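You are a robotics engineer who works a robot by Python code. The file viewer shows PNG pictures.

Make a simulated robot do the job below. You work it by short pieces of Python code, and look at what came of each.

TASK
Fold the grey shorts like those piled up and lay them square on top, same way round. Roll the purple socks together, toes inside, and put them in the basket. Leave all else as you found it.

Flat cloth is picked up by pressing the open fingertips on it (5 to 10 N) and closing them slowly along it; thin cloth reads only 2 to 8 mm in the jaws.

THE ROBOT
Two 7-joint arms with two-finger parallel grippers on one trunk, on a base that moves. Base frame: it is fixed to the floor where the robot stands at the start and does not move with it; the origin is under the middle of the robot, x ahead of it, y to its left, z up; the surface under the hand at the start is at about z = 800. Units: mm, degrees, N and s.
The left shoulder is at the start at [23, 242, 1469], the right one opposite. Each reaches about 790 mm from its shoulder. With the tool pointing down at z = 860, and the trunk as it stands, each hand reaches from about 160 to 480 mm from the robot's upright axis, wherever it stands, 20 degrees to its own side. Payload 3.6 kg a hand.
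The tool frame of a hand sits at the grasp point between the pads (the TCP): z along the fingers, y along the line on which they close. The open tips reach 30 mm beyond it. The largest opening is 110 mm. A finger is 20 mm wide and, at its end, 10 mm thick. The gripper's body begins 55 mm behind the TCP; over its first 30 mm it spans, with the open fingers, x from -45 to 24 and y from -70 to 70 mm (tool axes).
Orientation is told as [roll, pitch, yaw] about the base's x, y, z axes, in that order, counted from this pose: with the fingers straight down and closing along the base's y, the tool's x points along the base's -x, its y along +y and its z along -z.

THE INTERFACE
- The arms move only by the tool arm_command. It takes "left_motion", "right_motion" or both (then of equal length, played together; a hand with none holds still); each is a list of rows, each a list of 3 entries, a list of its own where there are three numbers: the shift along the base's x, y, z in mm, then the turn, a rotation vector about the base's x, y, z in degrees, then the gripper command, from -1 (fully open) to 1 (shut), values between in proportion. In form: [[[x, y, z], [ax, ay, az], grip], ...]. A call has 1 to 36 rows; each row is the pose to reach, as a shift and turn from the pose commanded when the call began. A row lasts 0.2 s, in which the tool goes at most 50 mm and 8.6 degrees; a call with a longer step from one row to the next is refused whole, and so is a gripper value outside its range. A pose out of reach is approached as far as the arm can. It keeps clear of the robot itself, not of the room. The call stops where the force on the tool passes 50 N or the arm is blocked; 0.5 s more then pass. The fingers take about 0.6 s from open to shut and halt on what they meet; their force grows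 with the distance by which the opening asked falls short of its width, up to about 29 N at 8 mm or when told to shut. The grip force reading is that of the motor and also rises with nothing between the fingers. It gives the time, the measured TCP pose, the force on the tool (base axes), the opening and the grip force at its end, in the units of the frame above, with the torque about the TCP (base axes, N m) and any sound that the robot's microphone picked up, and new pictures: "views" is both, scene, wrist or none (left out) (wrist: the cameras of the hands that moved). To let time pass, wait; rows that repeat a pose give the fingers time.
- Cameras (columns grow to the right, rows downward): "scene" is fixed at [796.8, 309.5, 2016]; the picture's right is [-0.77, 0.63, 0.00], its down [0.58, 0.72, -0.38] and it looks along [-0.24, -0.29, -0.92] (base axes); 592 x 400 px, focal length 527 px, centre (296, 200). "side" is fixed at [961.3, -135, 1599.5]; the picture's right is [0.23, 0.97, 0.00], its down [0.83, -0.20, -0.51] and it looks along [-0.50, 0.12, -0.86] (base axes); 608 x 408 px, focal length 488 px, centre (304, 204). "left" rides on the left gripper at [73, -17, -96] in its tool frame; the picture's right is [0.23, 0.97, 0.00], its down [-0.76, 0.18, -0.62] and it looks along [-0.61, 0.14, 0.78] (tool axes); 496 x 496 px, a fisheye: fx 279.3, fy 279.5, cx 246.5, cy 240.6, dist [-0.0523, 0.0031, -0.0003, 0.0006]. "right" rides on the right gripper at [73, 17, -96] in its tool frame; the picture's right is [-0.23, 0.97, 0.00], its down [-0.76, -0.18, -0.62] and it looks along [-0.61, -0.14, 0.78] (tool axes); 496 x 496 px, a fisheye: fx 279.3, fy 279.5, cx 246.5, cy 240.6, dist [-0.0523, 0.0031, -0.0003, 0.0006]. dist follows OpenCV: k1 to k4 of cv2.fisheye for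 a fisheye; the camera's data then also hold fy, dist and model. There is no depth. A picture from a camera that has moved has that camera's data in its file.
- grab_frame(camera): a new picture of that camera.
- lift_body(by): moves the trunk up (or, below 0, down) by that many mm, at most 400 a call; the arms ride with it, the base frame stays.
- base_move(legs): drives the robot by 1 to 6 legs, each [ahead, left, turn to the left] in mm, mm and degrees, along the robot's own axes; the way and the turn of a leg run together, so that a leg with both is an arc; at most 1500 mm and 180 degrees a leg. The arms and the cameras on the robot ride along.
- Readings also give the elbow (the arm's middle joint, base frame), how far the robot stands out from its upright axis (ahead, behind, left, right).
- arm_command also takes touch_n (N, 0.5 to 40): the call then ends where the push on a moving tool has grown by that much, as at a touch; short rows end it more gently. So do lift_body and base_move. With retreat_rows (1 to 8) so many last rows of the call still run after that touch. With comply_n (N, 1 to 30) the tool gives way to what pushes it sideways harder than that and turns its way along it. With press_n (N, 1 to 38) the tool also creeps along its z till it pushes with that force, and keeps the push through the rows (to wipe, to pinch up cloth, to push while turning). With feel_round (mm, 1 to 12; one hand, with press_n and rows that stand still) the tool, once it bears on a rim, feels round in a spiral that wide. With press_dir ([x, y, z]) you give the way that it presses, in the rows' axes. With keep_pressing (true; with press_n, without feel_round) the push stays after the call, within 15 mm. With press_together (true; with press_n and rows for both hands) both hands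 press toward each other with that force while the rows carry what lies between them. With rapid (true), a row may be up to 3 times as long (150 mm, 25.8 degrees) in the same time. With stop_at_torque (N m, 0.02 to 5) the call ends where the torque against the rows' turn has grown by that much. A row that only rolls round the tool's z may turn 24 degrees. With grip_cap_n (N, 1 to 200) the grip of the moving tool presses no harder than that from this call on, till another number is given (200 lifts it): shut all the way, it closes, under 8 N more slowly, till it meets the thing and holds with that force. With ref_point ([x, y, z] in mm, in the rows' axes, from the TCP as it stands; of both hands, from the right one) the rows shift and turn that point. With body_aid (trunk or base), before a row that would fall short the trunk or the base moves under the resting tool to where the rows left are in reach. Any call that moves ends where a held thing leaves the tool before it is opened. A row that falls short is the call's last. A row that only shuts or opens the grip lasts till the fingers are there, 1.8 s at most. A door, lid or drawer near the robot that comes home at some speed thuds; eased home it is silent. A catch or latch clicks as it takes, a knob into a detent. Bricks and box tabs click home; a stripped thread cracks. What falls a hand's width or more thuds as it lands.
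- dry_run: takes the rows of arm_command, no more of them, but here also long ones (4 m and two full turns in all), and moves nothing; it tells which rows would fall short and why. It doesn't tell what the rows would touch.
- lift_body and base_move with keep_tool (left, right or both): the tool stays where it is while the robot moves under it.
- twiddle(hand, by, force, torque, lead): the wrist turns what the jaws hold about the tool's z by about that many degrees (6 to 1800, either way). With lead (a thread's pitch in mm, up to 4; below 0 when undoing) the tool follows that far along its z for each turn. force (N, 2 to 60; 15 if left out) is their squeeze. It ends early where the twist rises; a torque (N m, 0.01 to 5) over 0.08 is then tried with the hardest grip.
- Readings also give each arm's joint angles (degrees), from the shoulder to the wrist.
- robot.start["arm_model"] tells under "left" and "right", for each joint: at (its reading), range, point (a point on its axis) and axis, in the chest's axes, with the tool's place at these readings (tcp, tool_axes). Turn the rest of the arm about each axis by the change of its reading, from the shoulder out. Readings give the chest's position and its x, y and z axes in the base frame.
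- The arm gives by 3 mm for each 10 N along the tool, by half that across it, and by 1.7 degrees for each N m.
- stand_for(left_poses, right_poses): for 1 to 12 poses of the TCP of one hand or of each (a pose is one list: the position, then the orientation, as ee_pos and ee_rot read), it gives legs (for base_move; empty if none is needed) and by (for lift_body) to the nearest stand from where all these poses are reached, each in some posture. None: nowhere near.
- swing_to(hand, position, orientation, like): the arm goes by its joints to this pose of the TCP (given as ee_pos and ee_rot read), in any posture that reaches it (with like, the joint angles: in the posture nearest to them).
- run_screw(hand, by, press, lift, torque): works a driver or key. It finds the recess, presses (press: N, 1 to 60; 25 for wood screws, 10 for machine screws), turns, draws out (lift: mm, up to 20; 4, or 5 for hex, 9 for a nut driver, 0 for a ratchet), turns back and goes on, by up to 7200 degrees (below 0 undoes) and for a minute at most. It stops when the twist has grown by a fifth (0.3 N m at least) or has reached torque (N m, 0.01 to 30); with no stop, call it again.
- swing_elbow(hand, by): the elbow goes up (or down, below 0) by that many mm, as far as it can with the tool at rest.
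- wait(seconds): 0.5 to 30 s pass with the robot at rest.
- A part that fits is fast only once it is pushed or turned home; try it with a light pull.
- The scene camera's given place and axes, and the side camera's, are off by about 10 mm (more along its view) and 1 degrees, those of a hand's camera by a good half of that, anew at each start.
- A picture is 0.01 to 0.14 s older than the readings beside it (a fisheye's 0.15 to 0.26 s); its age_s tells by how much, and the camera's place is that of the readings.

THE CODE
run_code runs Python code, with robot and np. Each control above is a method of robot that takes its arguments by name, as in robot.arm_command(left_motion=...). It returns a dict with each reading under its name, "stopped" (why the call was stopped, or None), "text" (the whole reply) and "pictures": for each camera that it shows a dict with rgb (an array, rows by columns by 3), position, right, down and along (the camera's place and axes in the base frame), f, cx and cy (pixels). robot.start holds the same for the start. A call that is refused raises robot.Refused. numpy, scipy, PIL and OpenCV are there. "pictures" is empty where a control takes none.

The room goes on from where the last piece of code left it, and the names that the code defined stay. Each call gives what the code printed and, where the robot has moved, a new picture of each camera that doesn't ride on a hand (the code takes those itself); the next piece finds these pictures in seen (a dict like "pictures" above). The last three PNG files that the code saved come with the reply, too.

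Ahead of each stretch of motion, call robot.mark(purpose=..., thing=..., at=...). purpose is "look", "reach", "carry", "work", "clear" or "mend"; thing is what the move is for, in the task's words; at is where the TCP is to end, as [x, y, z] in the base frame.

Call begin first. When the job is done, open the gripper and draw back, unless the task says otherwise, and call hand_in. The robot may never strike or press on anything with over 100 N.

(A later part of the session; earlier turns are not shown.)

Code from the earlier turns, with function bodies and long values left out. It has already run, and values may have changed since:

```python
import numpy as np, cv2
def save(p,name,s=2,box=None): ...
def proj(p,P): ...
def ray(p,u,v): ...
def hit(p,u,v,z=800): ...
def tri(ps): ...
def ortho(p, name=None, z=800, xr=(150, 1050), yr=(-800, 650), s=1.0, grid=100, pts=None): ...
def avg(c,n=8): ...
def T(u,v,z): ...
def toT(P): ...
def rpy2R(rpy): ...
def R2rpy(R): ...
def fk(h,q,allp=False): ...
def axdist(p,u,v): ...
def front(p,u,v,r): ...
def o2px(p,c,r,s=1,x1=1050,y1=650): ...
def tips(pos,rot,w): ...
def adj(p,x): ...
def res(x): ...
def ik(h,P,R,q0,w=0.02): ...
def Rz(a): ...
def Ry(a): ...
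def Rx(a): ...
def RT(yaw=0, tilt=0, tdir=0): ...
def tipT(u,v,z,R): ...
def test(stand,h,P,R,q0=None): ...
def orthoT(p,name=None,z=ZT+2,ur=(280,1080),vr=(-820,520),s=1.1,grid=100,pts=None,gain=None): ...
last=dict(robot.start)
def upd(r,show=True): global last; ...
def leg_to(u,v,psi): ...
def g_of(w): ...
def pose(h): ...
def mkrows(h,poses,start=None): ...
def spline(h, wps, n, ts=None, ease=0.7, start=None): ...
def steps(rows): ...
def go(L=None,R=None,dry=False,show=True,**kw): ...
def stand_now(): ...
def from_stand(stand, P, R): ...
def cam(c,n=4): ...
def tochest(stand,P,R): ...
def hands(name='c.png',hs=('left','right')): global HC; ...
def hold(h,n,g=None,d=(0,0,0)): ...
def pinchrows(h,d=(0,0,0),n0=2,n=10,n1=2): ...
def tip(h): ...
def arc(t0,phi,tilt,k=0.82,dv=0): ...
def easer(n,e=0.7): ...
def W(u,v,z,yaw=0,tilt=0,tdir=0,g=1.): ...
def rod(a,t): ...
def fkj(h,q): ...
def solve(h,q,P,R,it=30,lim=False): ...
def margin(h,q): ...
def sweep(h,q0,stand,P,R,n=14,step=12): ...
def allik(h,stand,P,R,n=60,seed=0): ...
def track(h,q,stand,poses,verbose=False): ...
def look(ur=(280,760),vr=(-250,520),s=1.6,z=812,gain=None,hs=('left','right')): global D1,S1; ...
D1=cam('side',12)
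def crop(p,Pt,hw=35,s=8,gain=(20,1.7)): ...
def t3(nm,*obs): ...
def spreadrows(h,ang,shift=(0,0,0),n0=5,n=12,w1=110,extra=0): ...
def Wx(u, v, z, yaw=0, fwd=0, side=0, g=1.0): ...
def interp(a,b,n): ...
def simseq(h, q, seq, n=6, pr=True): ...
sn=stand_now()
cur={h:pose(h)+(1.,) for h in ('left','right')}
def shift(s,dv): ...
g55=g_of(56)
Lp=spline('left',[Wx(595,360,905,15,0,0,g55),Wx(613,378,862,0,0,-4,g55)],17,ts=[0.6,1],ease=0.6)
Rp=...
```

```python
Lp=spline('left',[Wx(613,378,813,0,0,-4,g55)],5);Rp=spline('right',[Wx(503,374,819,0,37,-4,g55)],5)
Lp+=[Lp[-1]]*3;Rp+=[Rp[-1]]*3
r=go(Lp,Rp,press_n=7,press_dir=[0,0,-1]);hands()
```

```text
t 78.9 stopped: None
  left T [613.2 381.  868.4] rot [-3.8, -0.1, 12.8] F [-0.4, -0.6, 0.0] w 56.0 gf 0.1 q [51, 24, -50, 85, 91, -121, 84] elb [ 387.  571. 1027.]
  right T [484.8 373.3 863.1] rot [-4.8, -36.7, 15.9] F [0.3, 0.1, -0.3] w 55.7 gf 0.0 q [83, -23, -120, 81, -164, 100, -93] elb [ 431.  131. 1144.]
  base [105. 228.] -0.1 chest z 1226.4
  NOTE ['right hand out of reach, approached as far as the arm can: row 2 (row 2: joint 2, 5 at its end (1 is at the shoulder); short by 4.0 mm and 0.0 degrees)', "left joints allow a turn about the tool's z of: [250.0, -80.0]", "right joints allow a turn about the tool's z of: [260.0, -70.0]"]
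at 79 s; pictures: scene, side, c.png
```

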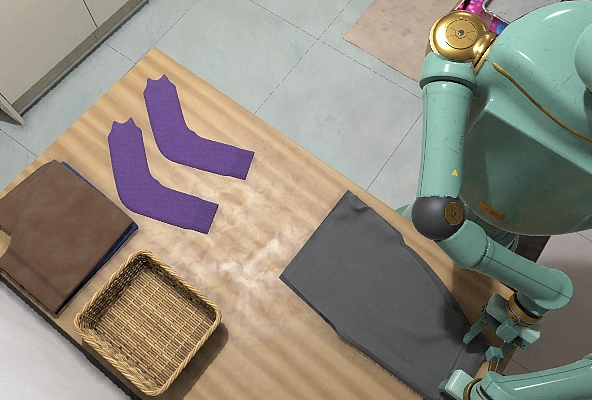

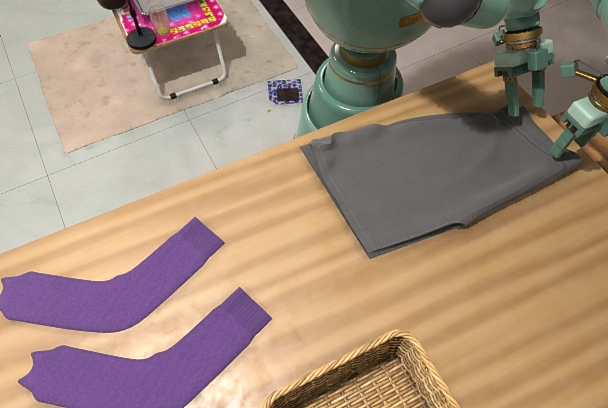

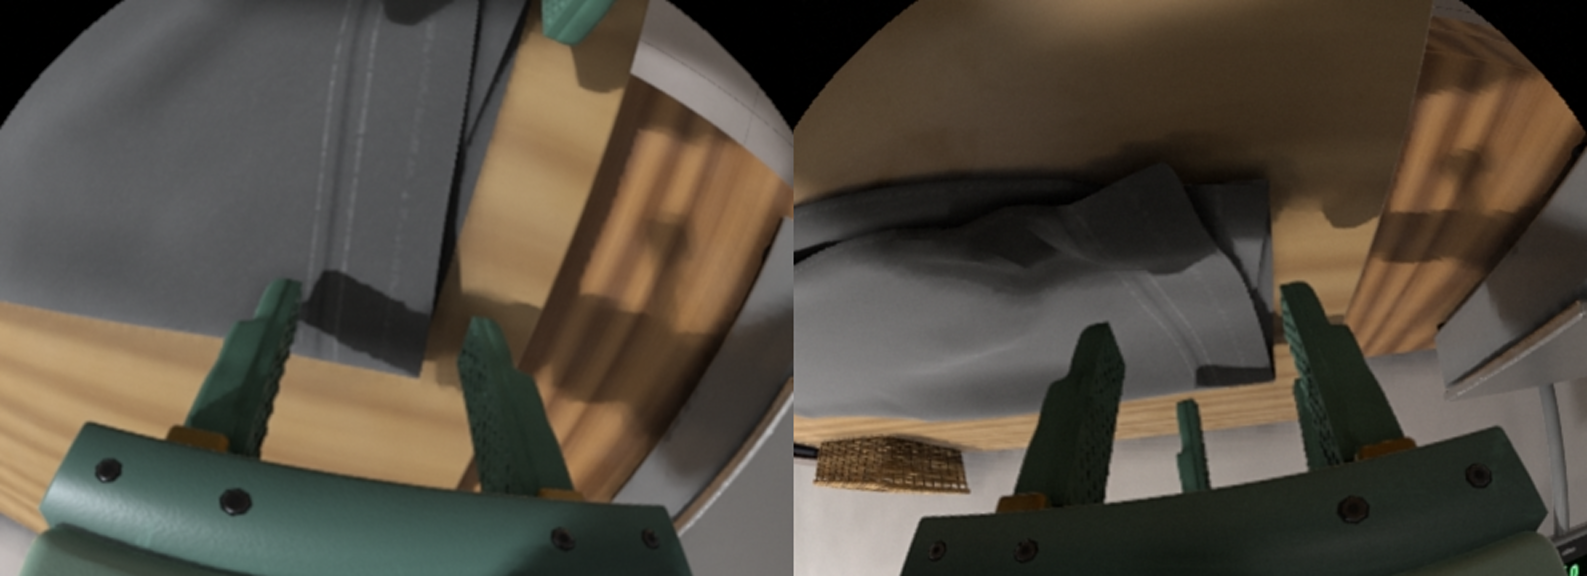

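```python
for f in (32,28,24):
    Lp=spline('left',[Wx(613,378,800,0,0,-4,g55)],5);Rp=spline('right',[Wx(501,374,800,0,f,-4,g55)],5)
    go(Lp,Rp,dry=True)
    o=track('right',last['right_joint angles'],stand_now(),Rp);print(f,[round(a[0],1) for a in o],np.round(o[-1][2]))
```

```text
{'left_motion': (np.float64(10.3), np.float64(0.1)), 'right_motion': (np.float64(10.1), np.float64(1.3))} every row is in reach
32 [np.float64(-2.3), np.float64(-2.2), np.float64(-2.1), np.float64(-2.1), np.float64(-2.1)] [  80.  -25. -124.   73. -156.   91.  -91.]
{'left_motion': (np.float64(10.3), np.float64(0.1)), 'right_motion': (np.float64(9.8), np.float64(2.3))} every row is in reach
28 [np.float64(-2.1), np.float64(-1.6), np.float64(-1.2), np.float64(0.0), np.float64(0.1)] [  78.  -23. -119.   72. -156.   91.  -97.]
{'left_motion': (np.float64(10.3), np.float64(0.1)), 'right_motion': (np.float64(9.6), np.float64(3.4))} every row is in reach
24 [np.float64(-1.9), np.float64(-1.1), np.float64(0.5), np.float64(0.9), np.float64(1.1)] [  77.  -22. -117.   71. -152.   90. -100.]
at 79 s; pictures: scene, side
```

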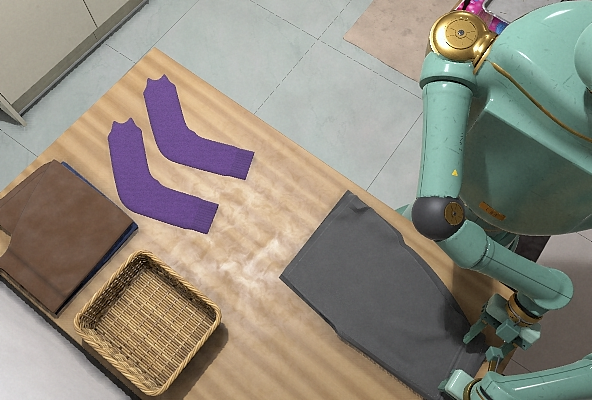

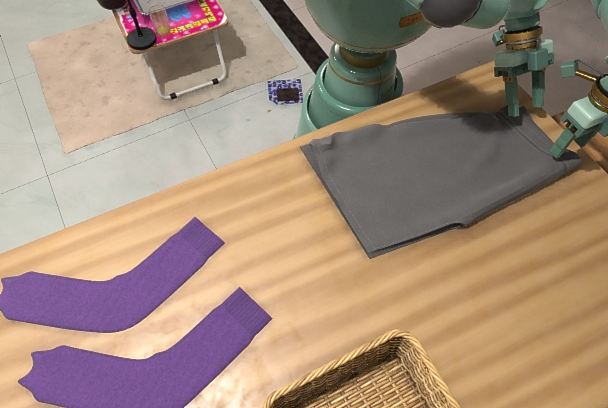

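```python
r=upd(robot.base_move(legs=[leg_to(108,272,0)],keep_tool='both'))
Lp=spline('left',[Wx(613,378,813,0,0,-4,g55)],4);Rp=spline('right',[Wx(502,374,818,0,32,-4,g55)],4)
Lp+=[Lp[-1]]*4;Rp+=[Rp[-1]]*4
r=go(Lp,Rp,press_n=7,press_dir=[0,0,-1]);hands()
```

```text
t 80.5 stopped: None
  left T [612.5 378.8 868.7] rot [-3.7, -0.1, 12.9] F [0.2, 0.0, -0.1] w 56.0 gf 0.0 q [53, 18, -53, 83, 90, -121, 88] elb [ 400.  586. 1026.]
  right T [484.2 372.9 862.2] rot [-4.7, -36.7, 15.9] F [0.2, 0.0, -0.6] w 55.7 gf 0.0 q [86, -18, -123, 92, -165, 100, -87] elb [ 452.  145. 1158.]
  base [108. 267.] 0.3 chest z 1226.5
t 82.2 stopped: None
  left T [613.3 380.1 833.6] rot [-4.2, -0.3, 12.9] F [-0.1, -0.2, 7.0] w 56.0 gf 0.1 q [50, 17, -53, 79, 83, -114, 81] elb [ 391.  580. 1014.]
  right T [485.5 376.5 834.1] rot [-4.7, -32.2, 15.5] F [0.6, -1.4, 7.6] w 55.4 gf 0.1 q [82, -17, -122, 86, -162, 95, -89] elb [ 446.  143. 1136.]
  base [108. 267.] 0.3 chest z 1226.4
  NOTE ["left joints allow a turn about the tool's z of: [250.0, -90.0]", "right joints allow a turn about the tool's z of: [260.0, -90.0]"]
at 82 s; pictures: scene, side, c.png
```

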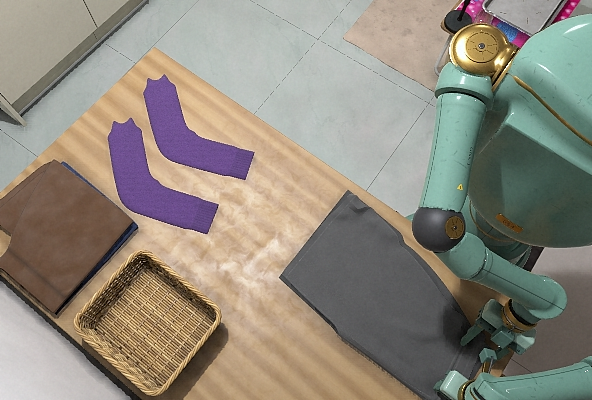

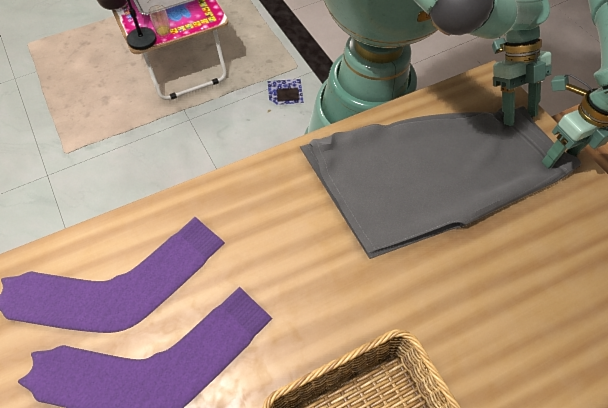

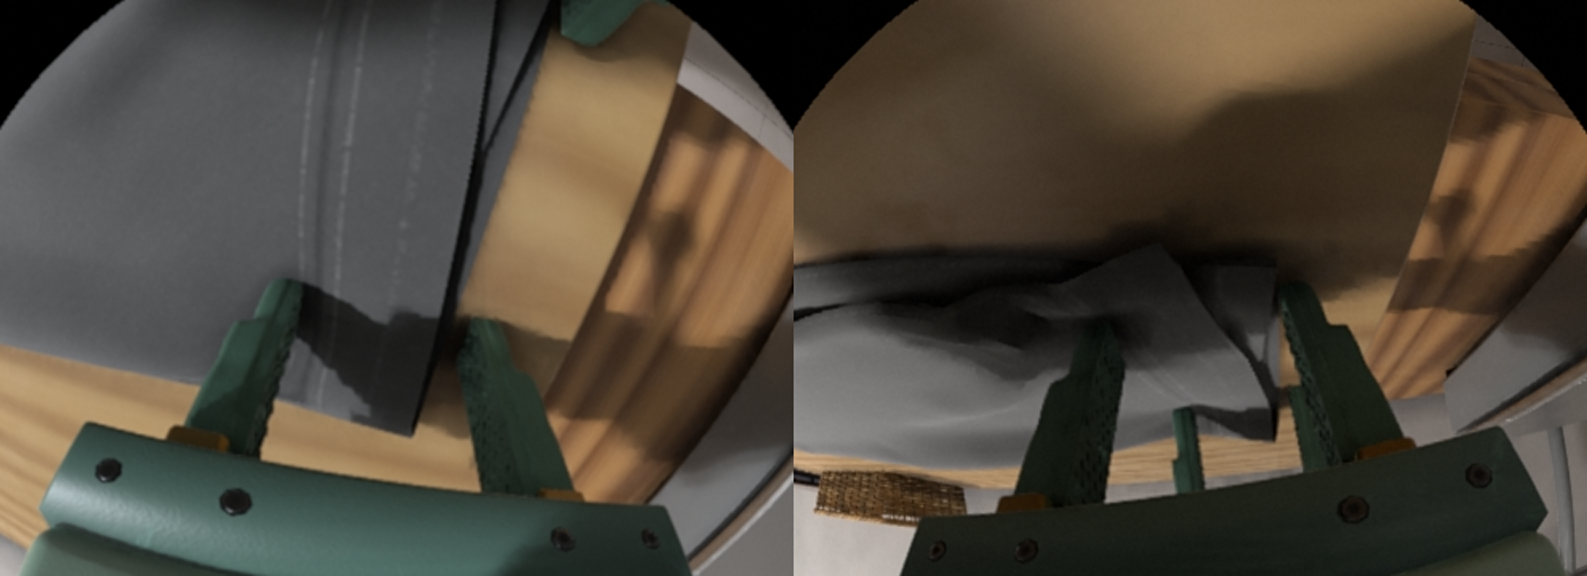

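```python
robot.mark(purpose='work',thing='grey shorts: pinch the waistband',at=list(T(485,352,834)))
r=go(pinchrows('left',(0,-24,0),1),pinchrows('right',(0,-24,0),1),press_n=7,press_dir=[0,0,-1]);hands()
```

```text
t 85.1 stopped: None
  left T [613.5 356.7 836.9] rot [-3.9, 0.0, 12.9] F [-2.2, 1.7, 7.1] w 8.3 gf 11.7 q [51, 14, -54, 77, 83, -115, 84] elb [ 398.  562. 1016.]
  right T [485.5 354.2 836.7] rot [-4.9, -32.2, 16.1] F [-0.4, 2.7, 8.1] w 8.3 gf 28.8 q [84, -14, -123, 92, -162, 95, -87] elb [ 455.  126. 1144.]
  base [108. 267.] 0.3 chest z 1226.2
  NOTE ["left joints allow a turn about the tool's z of: [250.0, -90.0]", "right joints allow a turn about the tool's z of: [260.0, -100.0]"]
at 85 s; pictures: scene, side, c.png
```

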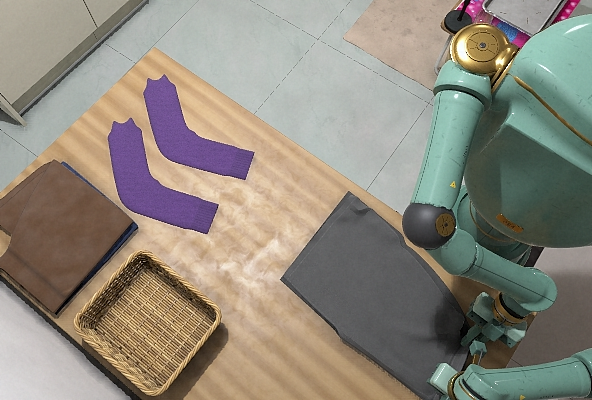

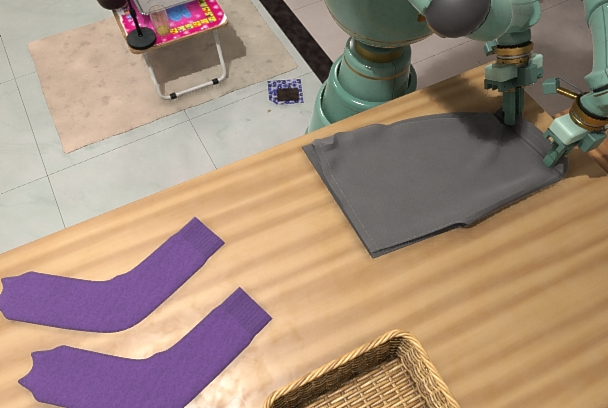

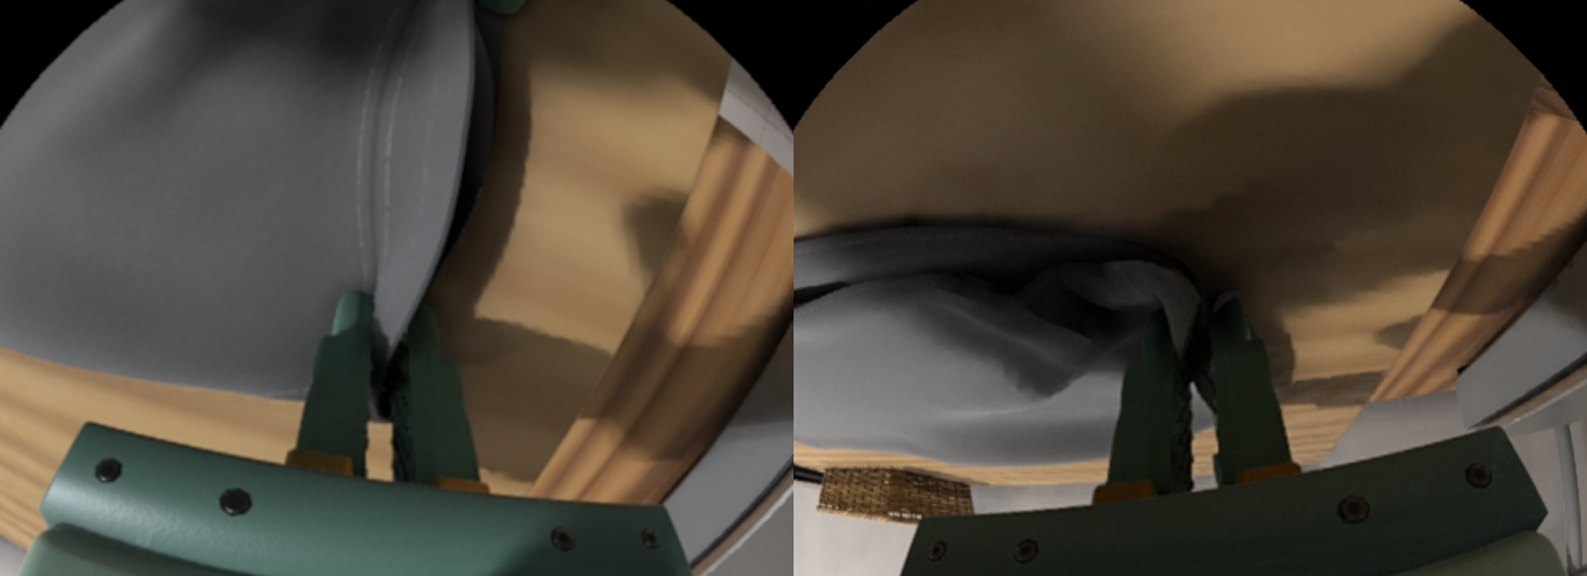

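```python
robot.mark(purpose='work',thing='grey shorts: fold waistband over the legs',at=list(T(490,-100,860)))
print(tip('left'),tip('right'))
Lp=spline('left',[Wx(613,318,870,0,0,4),Wx(613,235,935,0,0,14)],10)
Rp=spline('right',[Wx(501,316,872,0,30,4),Wx(501,233,937,0,28,14)],10)
go(Lp,Rp,dry=True)
r=go(Lp,Rp);look(gain=(20,1.5),ur=(280,720),vr=(-200,470),s=1.8)
```

```text
[613.51212083 354.68813124 806.96947163] [501.54945548 352.45036589 811.40698258]
{'left_motion': (np.float64(24.2), np.float64(2.4)), 'right_motion': (np.float64(23.9), np.float64(2.5))} every row is in reach
t 87.6 stopped: None
  left T [612.3 227.9 961.6] rot [13.7, -0.1, 13.4] F [-1.1, -0.3, -0.6] w 7.7 gf 9.4 q [76, -11, -70, 56, 107, -140, 115] elb [ 453.  424. 1125.]
  right T [486.8 225.1 960.1] rot [15.8, -26.8, 5.4] F [0.9, 0.3, -1.0] w 6.1 gf 23.0 q [104, 22, -119, 133, -160, 81, -75] elb [ 466.  -69. 1246.]
  base [108. 267.] 0.3 chest z 1226.4
  NOTE ["left joints allow a turn about the tool's z of: [290.0, -60.0]", "right joints allow a turn about the tool's z of: [250.0, -150.0]"]
at 88 s; pictures: scene, side, a.png, b.png, c.png
```

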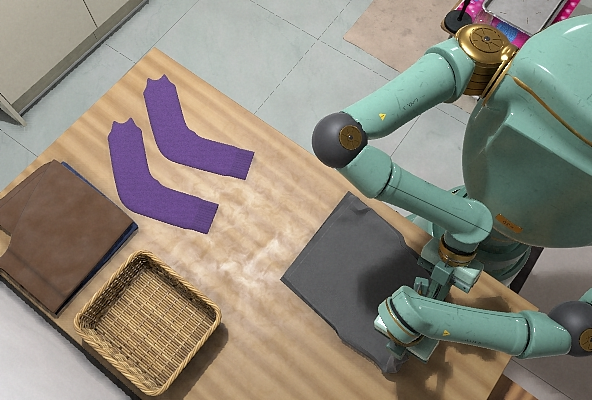

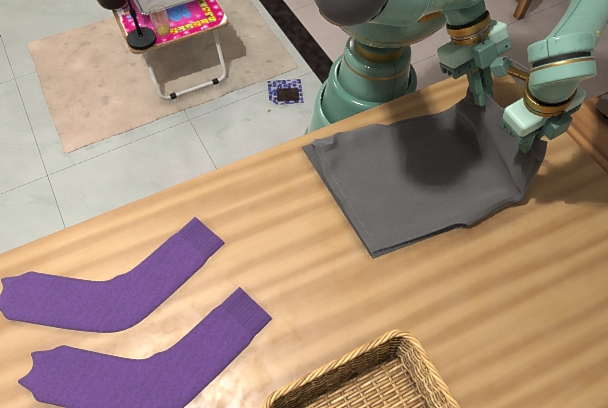

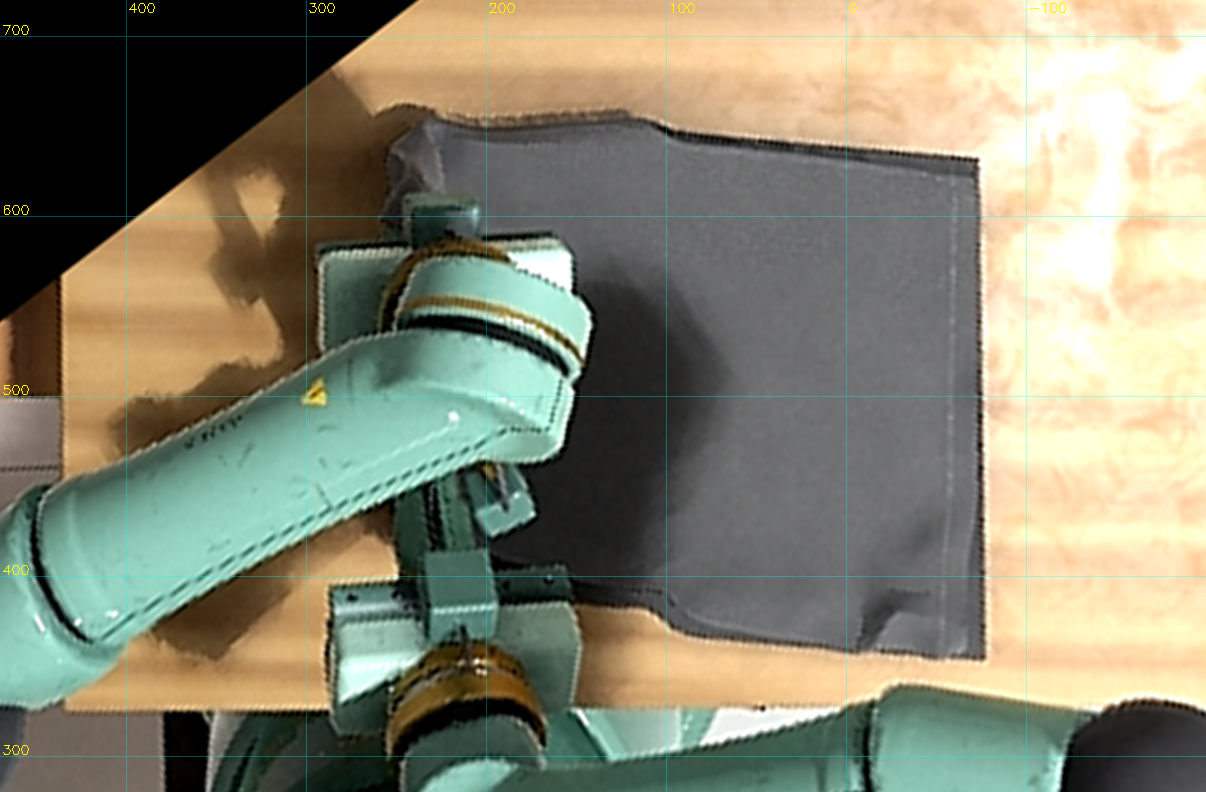

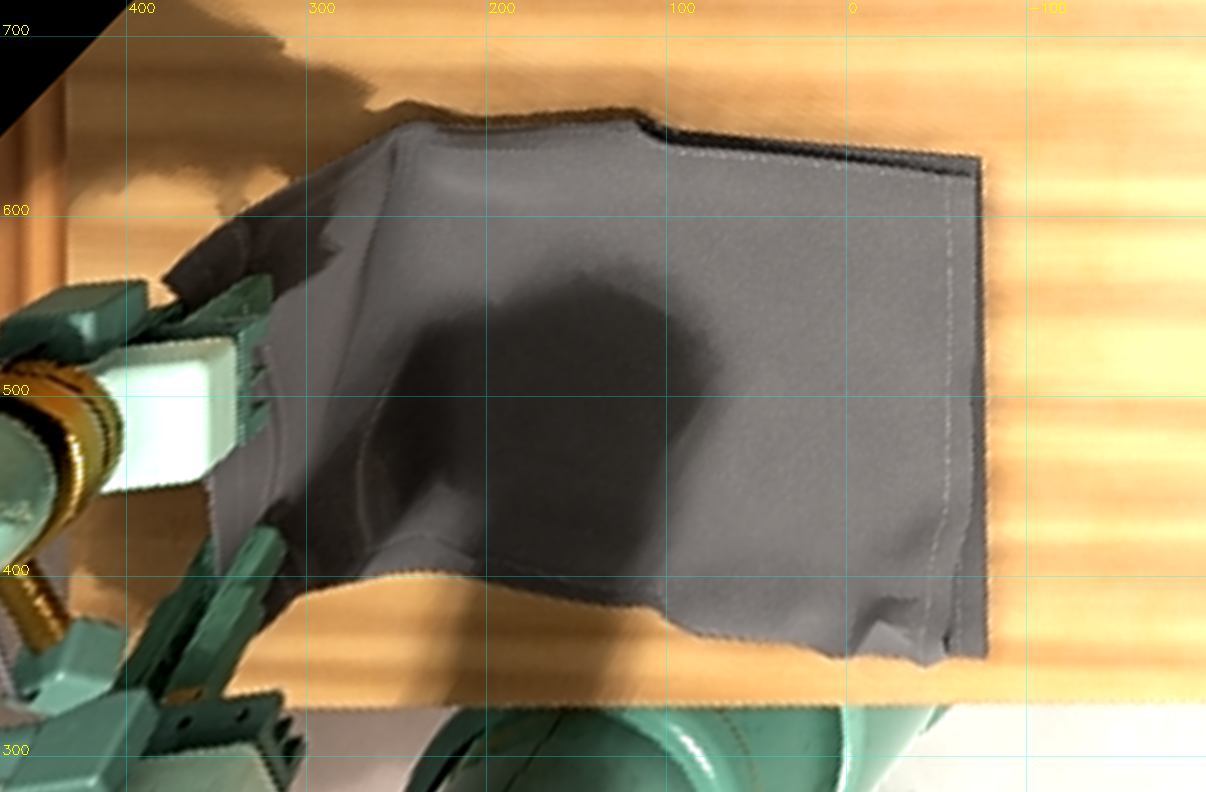

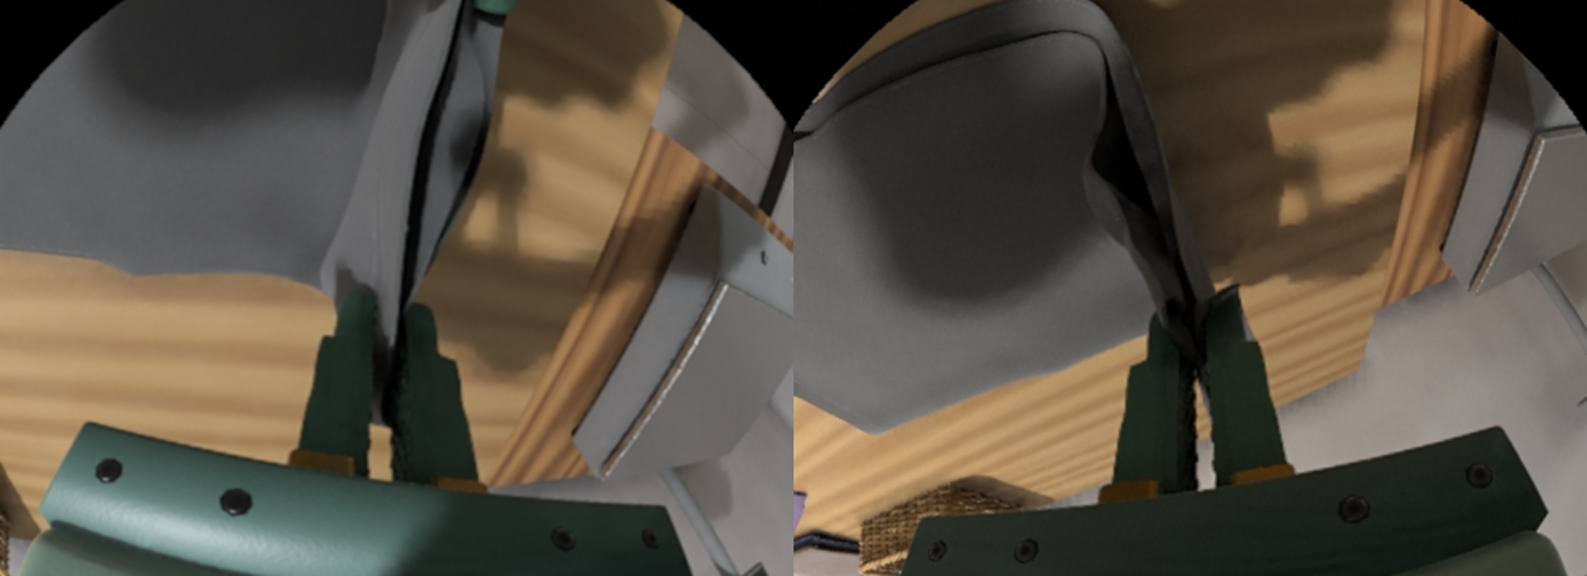

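```python
sn=stand_now();cur={h:pose(h)+(1.,) for h in ('left','right')}
s1=shift(sn,-180)
c2={h:(cur[h][0]+T(0,-180,0),cur[h][1],1.) for h in cur}
for sB in [(170,-110,-10,1228),(150,-140,-10,1228),(150,-120,-20,1228),(130,-160,-10,1228)]:
    print(sB)
    simseq('left',last['left_joint angles'],[(s1,c2['left']),(sB,c2['left']),(sB,Wx(613,-72,838,0,0,45))])
    simseq('right',last['right_joint angles'],[(s1,c2['right']),(sB,c2['right']),(sB,Wx(501,-74,838,0,24,45))])
```

```text
(170, -110, -10, 1228)
    left (24, [89, 46, -96, 116, 117, -117, 121], [541, 280, 1192])
    left (19, [82, -4, -117, 65, 132, -134, 134], [556, 19, 1135])
    right (0, [94, -23, -107, 100, -155, 91, -81], [485, -260, 1203])
    right (-26, [68, 21, -114, 118, -190, 50, -60], [426, -490, 1072])
(150, -140, -10, 1228)
    left (24, [88, 51, -94, 114, 116, -117, 114], [508, 269, 1190])
    left (24, [82, 1, -115, 67, 128, -135, 132], [544, 16, 1133])
    right (-4, [90, -27, -105, 90, -154, 91, -87], [457, -271, 1189])
    right (-21, [67, 16, -111, 112, -185, 49, -64], [414, -493, 1064])
(150, -120, -20, 1228)
    left (22, [88, 63, -95, 122, 116, -116, 120], [539, 278, 1197])
    left (26, [84, 11, -117, 77, 131, -130, 138], [587, 17, 1146])
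    right (-7, [85, -30, -104, 88, -158, 91, -97], [421, -281, 1166])
    right (-9, [62, 13, -105, 107, -171, 43, -83], [348, -491, 1045])
(130, -160, -10, 1228)
    left (25, [86, 52, -92, 110, 115, -117, 108], [482, 258, 1188])
    left (27, [82, 4, -116, 66, 126, -132, 126], [528, 9, 1138])
    right (-6, [87, -29, -104, 82, -155, 90, -94], [430, -278, 1176])
    right (-17, [68, 12, -110, 106, -181, 47, -64], [405, -492, 1069])
at 88 s; pictures: none, as the robot has not moved
```

```python
for sB in [(170,-60,-20,1228),(170,-30,-25,1228),(150,-60,-25,1228),(170,-60,-10,1228)]:
    s=str(sB)
    for side in (35,45):
        q,a=simseq('left',last['left_joint angles'],[(s1,c2['left']),(sB,c2['left']),(sB,Wx(613,-72,838,0,0,side))],n=4,pr=False)
        s+=' | side %d L %s'%(side,[x[0] for x in a])
        for f in (14,22):
            q,b=simseq('right',last['right_joint angles'],[(s1,c2['right']),(sB,c2['right']),(sB,Wx(501,-74,838,0,f,side))],n=4,pr=False)
            s+=' R%d %s'%(f,[x[0] for x in b])
    print(s)
```

```text
(170, -60, -20, 1228) | side 35 L [22, 30] R14 [1, 8] R22 [1, -4] | side 45 L [22, 24] R14 [1, 5] R22 [1, -9]
(170, -30, -25, 1228) | side 35 L [20, 29] R14 [2, 11] R22 [2, 0] | side 45 L [20, 25] R14 [2, 8] R22 [2, 0]
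(150, -60, -25, 1228) | side 35 L [21, 29] R14 [-2, 7] R22 [-2, 4] | side 45 L [21, 28] R14 [-2, 8] R22 [-2, 2]
(170, -60, -10, 1228) | side 35 L [26, 18] R14 [6, -1] R22 [6, -17] | side 45 L [26, 9] R14 [6, -5] R22 [6, -21]
at 88 s; pictures: none, as the robot has not moved
```

```python
r=upd(robot.base_move(legs=[leg_to(108,267-180,0.3)]))
print(tip('left'),tip('right'))
look(gain=(20,1.5),ur=(280,720),vr=(-200,470),s=1.8)
```

```text
t 89.5 stopped: None
  left T [611.7  46.2 960.9] rot [13.8, -0.1, 13.4] F [-1.0, -0.5, -1.1] w 7.7 gf 9.6 q [76, -11, -70, 56, 106, -140, 114] elb [ 452.  243. 1125.]
  right T [486.9  43.8 959.3] rot [15.7, -26.7, 5.5] F [0.6, 0.2, -0.9] w 6.1 gf 23.6 q [103, 23, -119, 132, -160, 81, -75] elb [ 466. -249. 1246.]
  base [102.  87.] 0.2 chest z 1226.5
[611.69469287  53.31914922 931.76601598] [500.83102849  50.11457434 933.49876214]
at 90 s; pictures: scene, side, a.png, b.png, c.png
```

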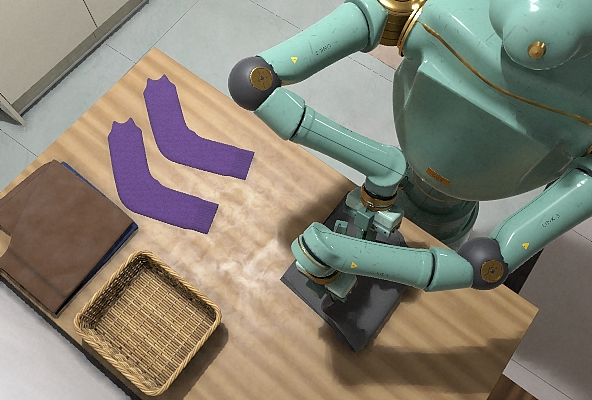

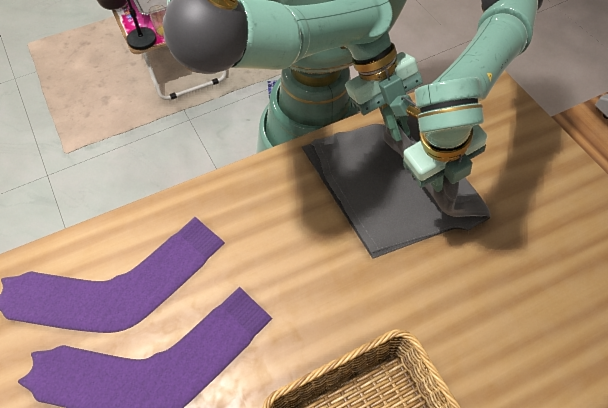

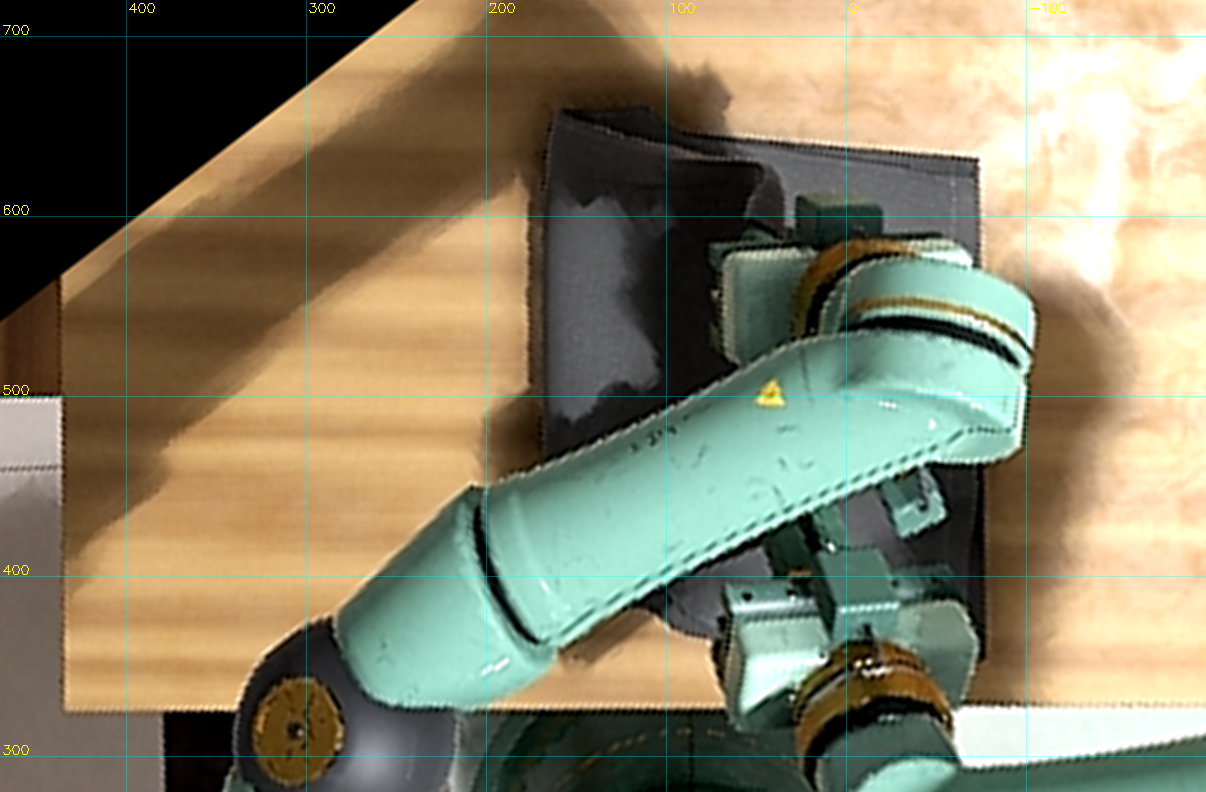

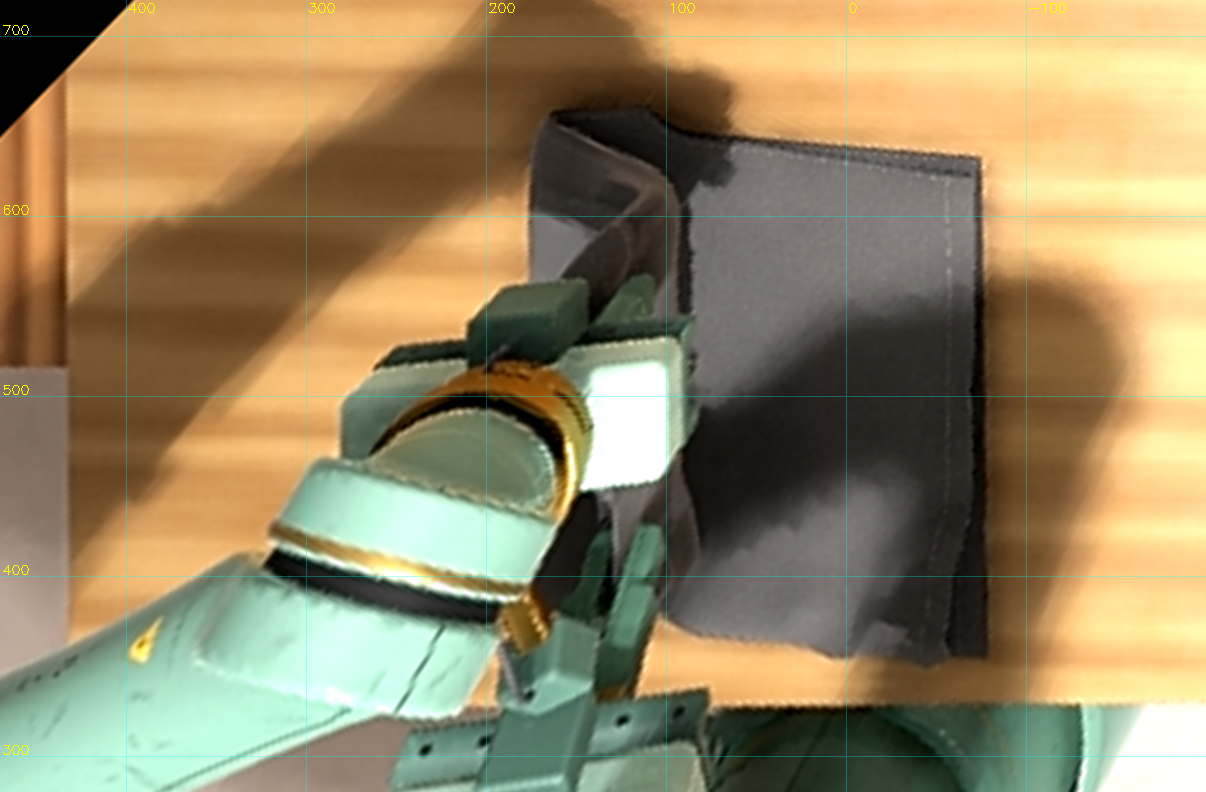

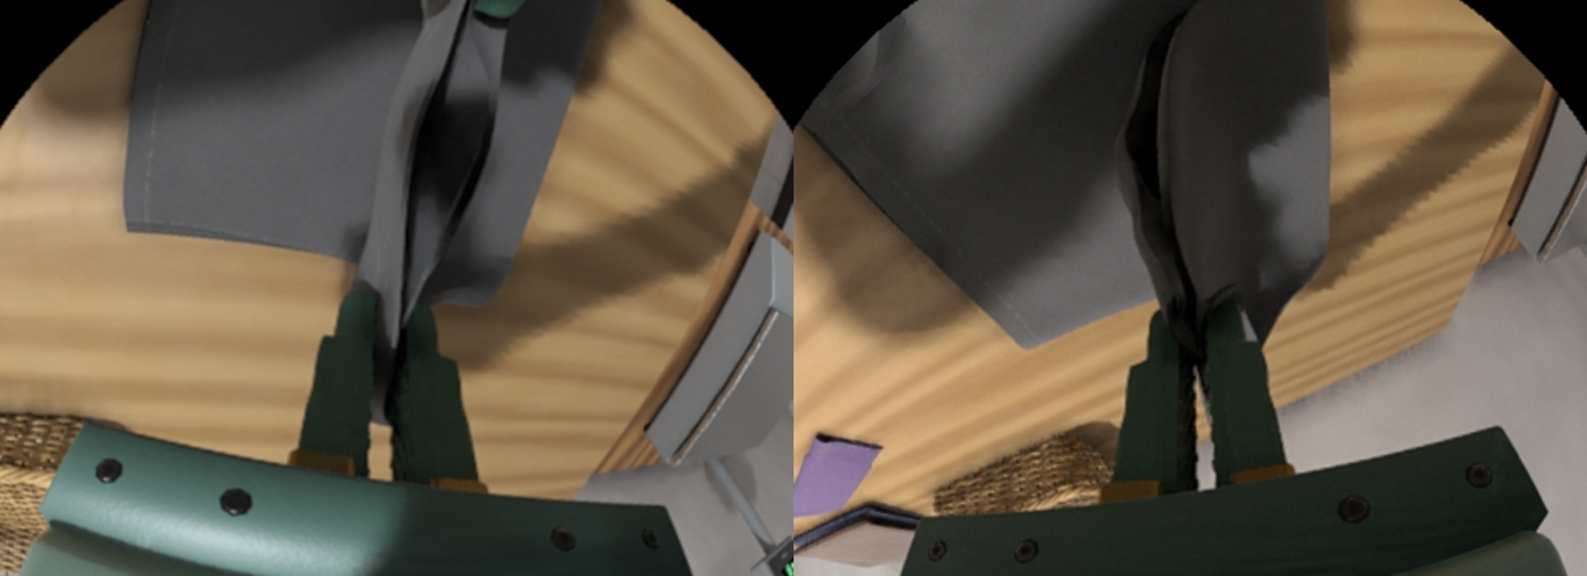

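```python
r=upd(robot.base_move(legs=[leg_to(170,-30,-20)],keep_tool='both'))
print([l for l in r['text'].split('\n') if 'reach' in l or 'short' in l],tip('left'),tip('right'))
Lp=spline('left',[Wx(613,-8,888,0,0,30),Wx(613,-62,840,0,0,44)],12)
Rp=spline('right',[Wx(501,-10,889,0,20,30),Wx(501,-64,840,0,15,44)],12)
go(Lp,Rp,dry=True)
```

```text
t 91.9 stopped: None
  left T [611.1  46.7 961.4] rot [13.7, -0.3, 13.1] F [-1.2, -0.2, -0.9] w 7.7 gf 9.9 q [76, 19, -78, 94, 124, -142, 137] elb [ 544.  282. 1124.]
  right T [486.5  44.6 959.1] rot [16.0, -26.7, 5.4] F [0.8, 0.2, -0.8] w 6.1 gf 22.7 q [101, 2, -114, 124, -157, 84, -75] elb [ 475. -252. 1234.]
  base [144.  33.] -9.8 chest z 1226.0
['cut short: leg 1'] [611.24280092  53.81636803 932.25392593] [500.41746996  51.06034274 933.33708912]
{'left_motion': (np.float64(18.3), np.float64(3.4)), 'right_motion': (np.float64(18.2), np.float64(3.6))} left hand would fall short: row 9, 10, 11, 12 (row 9: joint 2 at its end (1 is at the shoulder); short by 5.0 mm and 1.0 degrees; the last pose is in reach with the trunk moved by -250.0 mm; with body_aid the robot looks for a place from which the rows are in reach)
at 92 s; pictures: scene, side
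```

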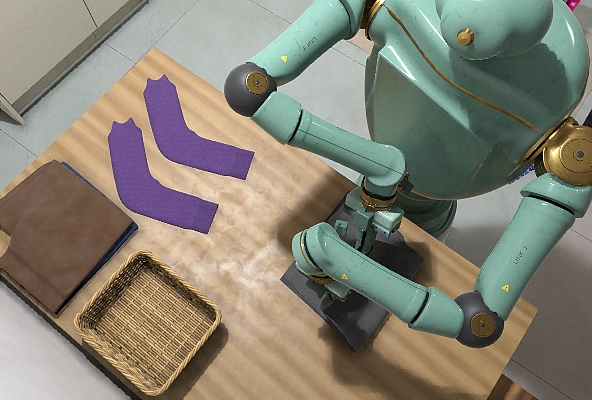

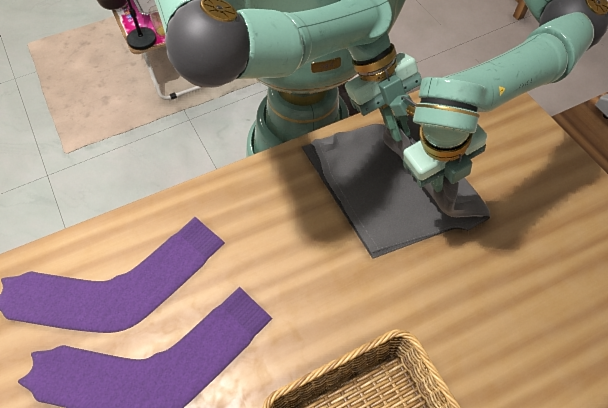

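```python
print(r['text'])
Lp=spline('left',[Wx(613,0,858,0,0,44)],10)
Rp=spline('right',[Wx(501,-2,858,0,15,44)],10)
go(Lp,Rp,dry=True)
go(Lp+[Wx(613,0,838,0,0,44)],Rp+[Wx(501,-2,838,0,15,44)],dry=True)
```

```text
t: 91.9
left_ee_pos: [584.6, 184.0, 961.4]
left_ee_rot: [13.7, -0.3, 13.1]
left_contact_force: [-1.2, -0.2, -0.9]
left_wrist_torque: [0.01, -0.02, -0.01]
left_grip_width: 7.7
left_grasp_force: 9.9
left_joint angles: [76.2, 18.6, -77.9, 94.0, 124.3, -142.0, 137.2]
left_elbow: [466.0, 398.2, 1123.8]
right_ee_pos: [463.7, 153.7, 959.1]
right_ee_rot: [16.0, -26.7, 5.4]
right_contact_force: [0.8, 0.2, -0.8]
right_wrist_torque: [0.01, -0.06, 0.0]
right_grip_width: 6.1
right_grasp_force: 22.7
right_joint angles: [100.6, 1.7, -113.7, 123.5, -157.0, 83.6, -75.2]
right_elbow: [519.8, -138.1, 1234.0]
trunk travel left (down, up): [-339.0, 424.0]
robot x, y, heading: [133.1, 65.3, 3.3]
stands out: [520.0, 300.0, 380.0, 300.0]
chest position: [175.9, 67.7, 1226.0]
chest axes: [[0.9919, 0.0556, -0.1146], [-0.056, 0.9984, -0.0004], [0.1144, 0.0068, 0.9934]]
cut short: leg 1
{'left_motion': (np.float64(14.2), np.float64(4.0)), 'right_motion': (np.float64(14.0), np.float64(4.3))} every row is in reach
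{'left_motion': (np.float64(20.0), np.float64(4.0)), 'right_motion': (np.float64(20.0), np.float64(4.3))} every row is in reach
at 92 s; pictures: scene, side
```

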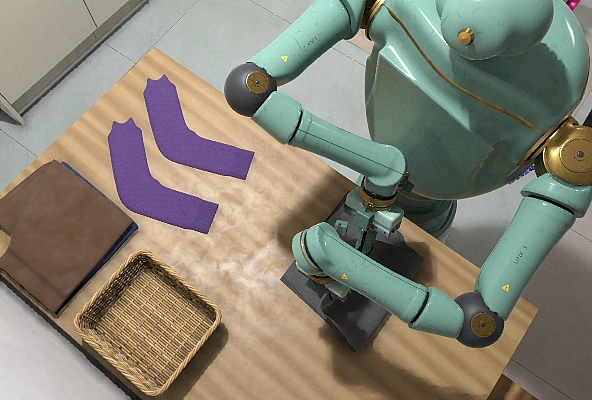

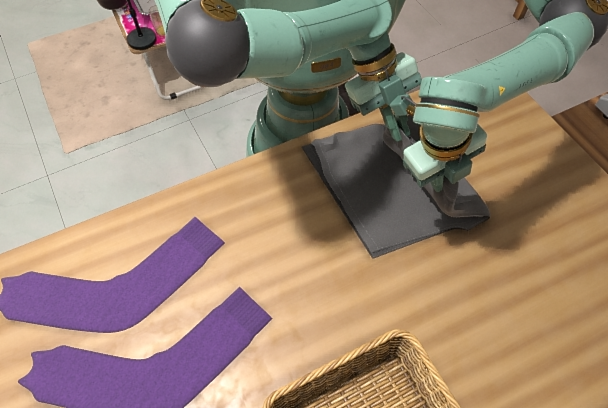

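```python
Lp=spline('left',[Wx(615,-8,848,0,0,44)],10)
Rp=spline('right',[Wx(503,-10,848,0,15,44)],10)
r=go(Lp,Rp)
sn=stand_now()
r=upd(robot.base_move(legs=[leg_to(sn[0],sn[1]-60,sn[2])]))
print(tip('left'),tip('right'))
look(gain=(20,1.5),ur=(280,720),vr=(-250,300),s=2)
```

```text
t 94.9 stopped: None
  left T [614.3 -28.1 870.1] rot [44.1, 0.0, 13.3] F [-1.5, 0.0, -0.9] w 7.7 gf 9.3 q [70, -24, -90, 26, 109, -147, 121] elb [ 464.   69. 1101.]
  right T [496.7 -31.1 868.9] rot [44.9, -10.9, 2.4] F [1.8, 0.3, -0.7] w 6.1 gf 22.9 q [76, 36, -112, 117, -152, 30, -85] elb [ 382. -415. 1116.]
  base [144.  33.] -9.8 chest z 1225.1
  NOTE ["left joints allow a turn about the tool's z of: [290.0, -50.0]", "right joints allow a turn about the tool's z of: [340.0, -110.0]"]
t 96.2 stopped: None
  left T [613.8 -89.4 869.8] rot [44.1, -0.1, 13.2] F [-2.0, -0.4, -0.7] w 7.7 gf 9.4 q [70, -24, -90, 26, 109, -147, 121] elb [ 463.    7. 1101.]
  right T [495.8 -92.3 868.6] rot [45.1, -10.6, 2.3] F [1.6, 0.0, -0.7] w 6.1 gf 22.7 q [76, 36, -112, 117, -151, 30, -85] elb [ 381. -476. 1116.]
  base [146. -25.] -9.5 chest z 1225.3
[613.8015764  -68.5690051  848.25624388] [503.59701919 -72.12859526 847.78521644]
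at 96 s; pictures: scene, side, a.png, b.png, c.png
```

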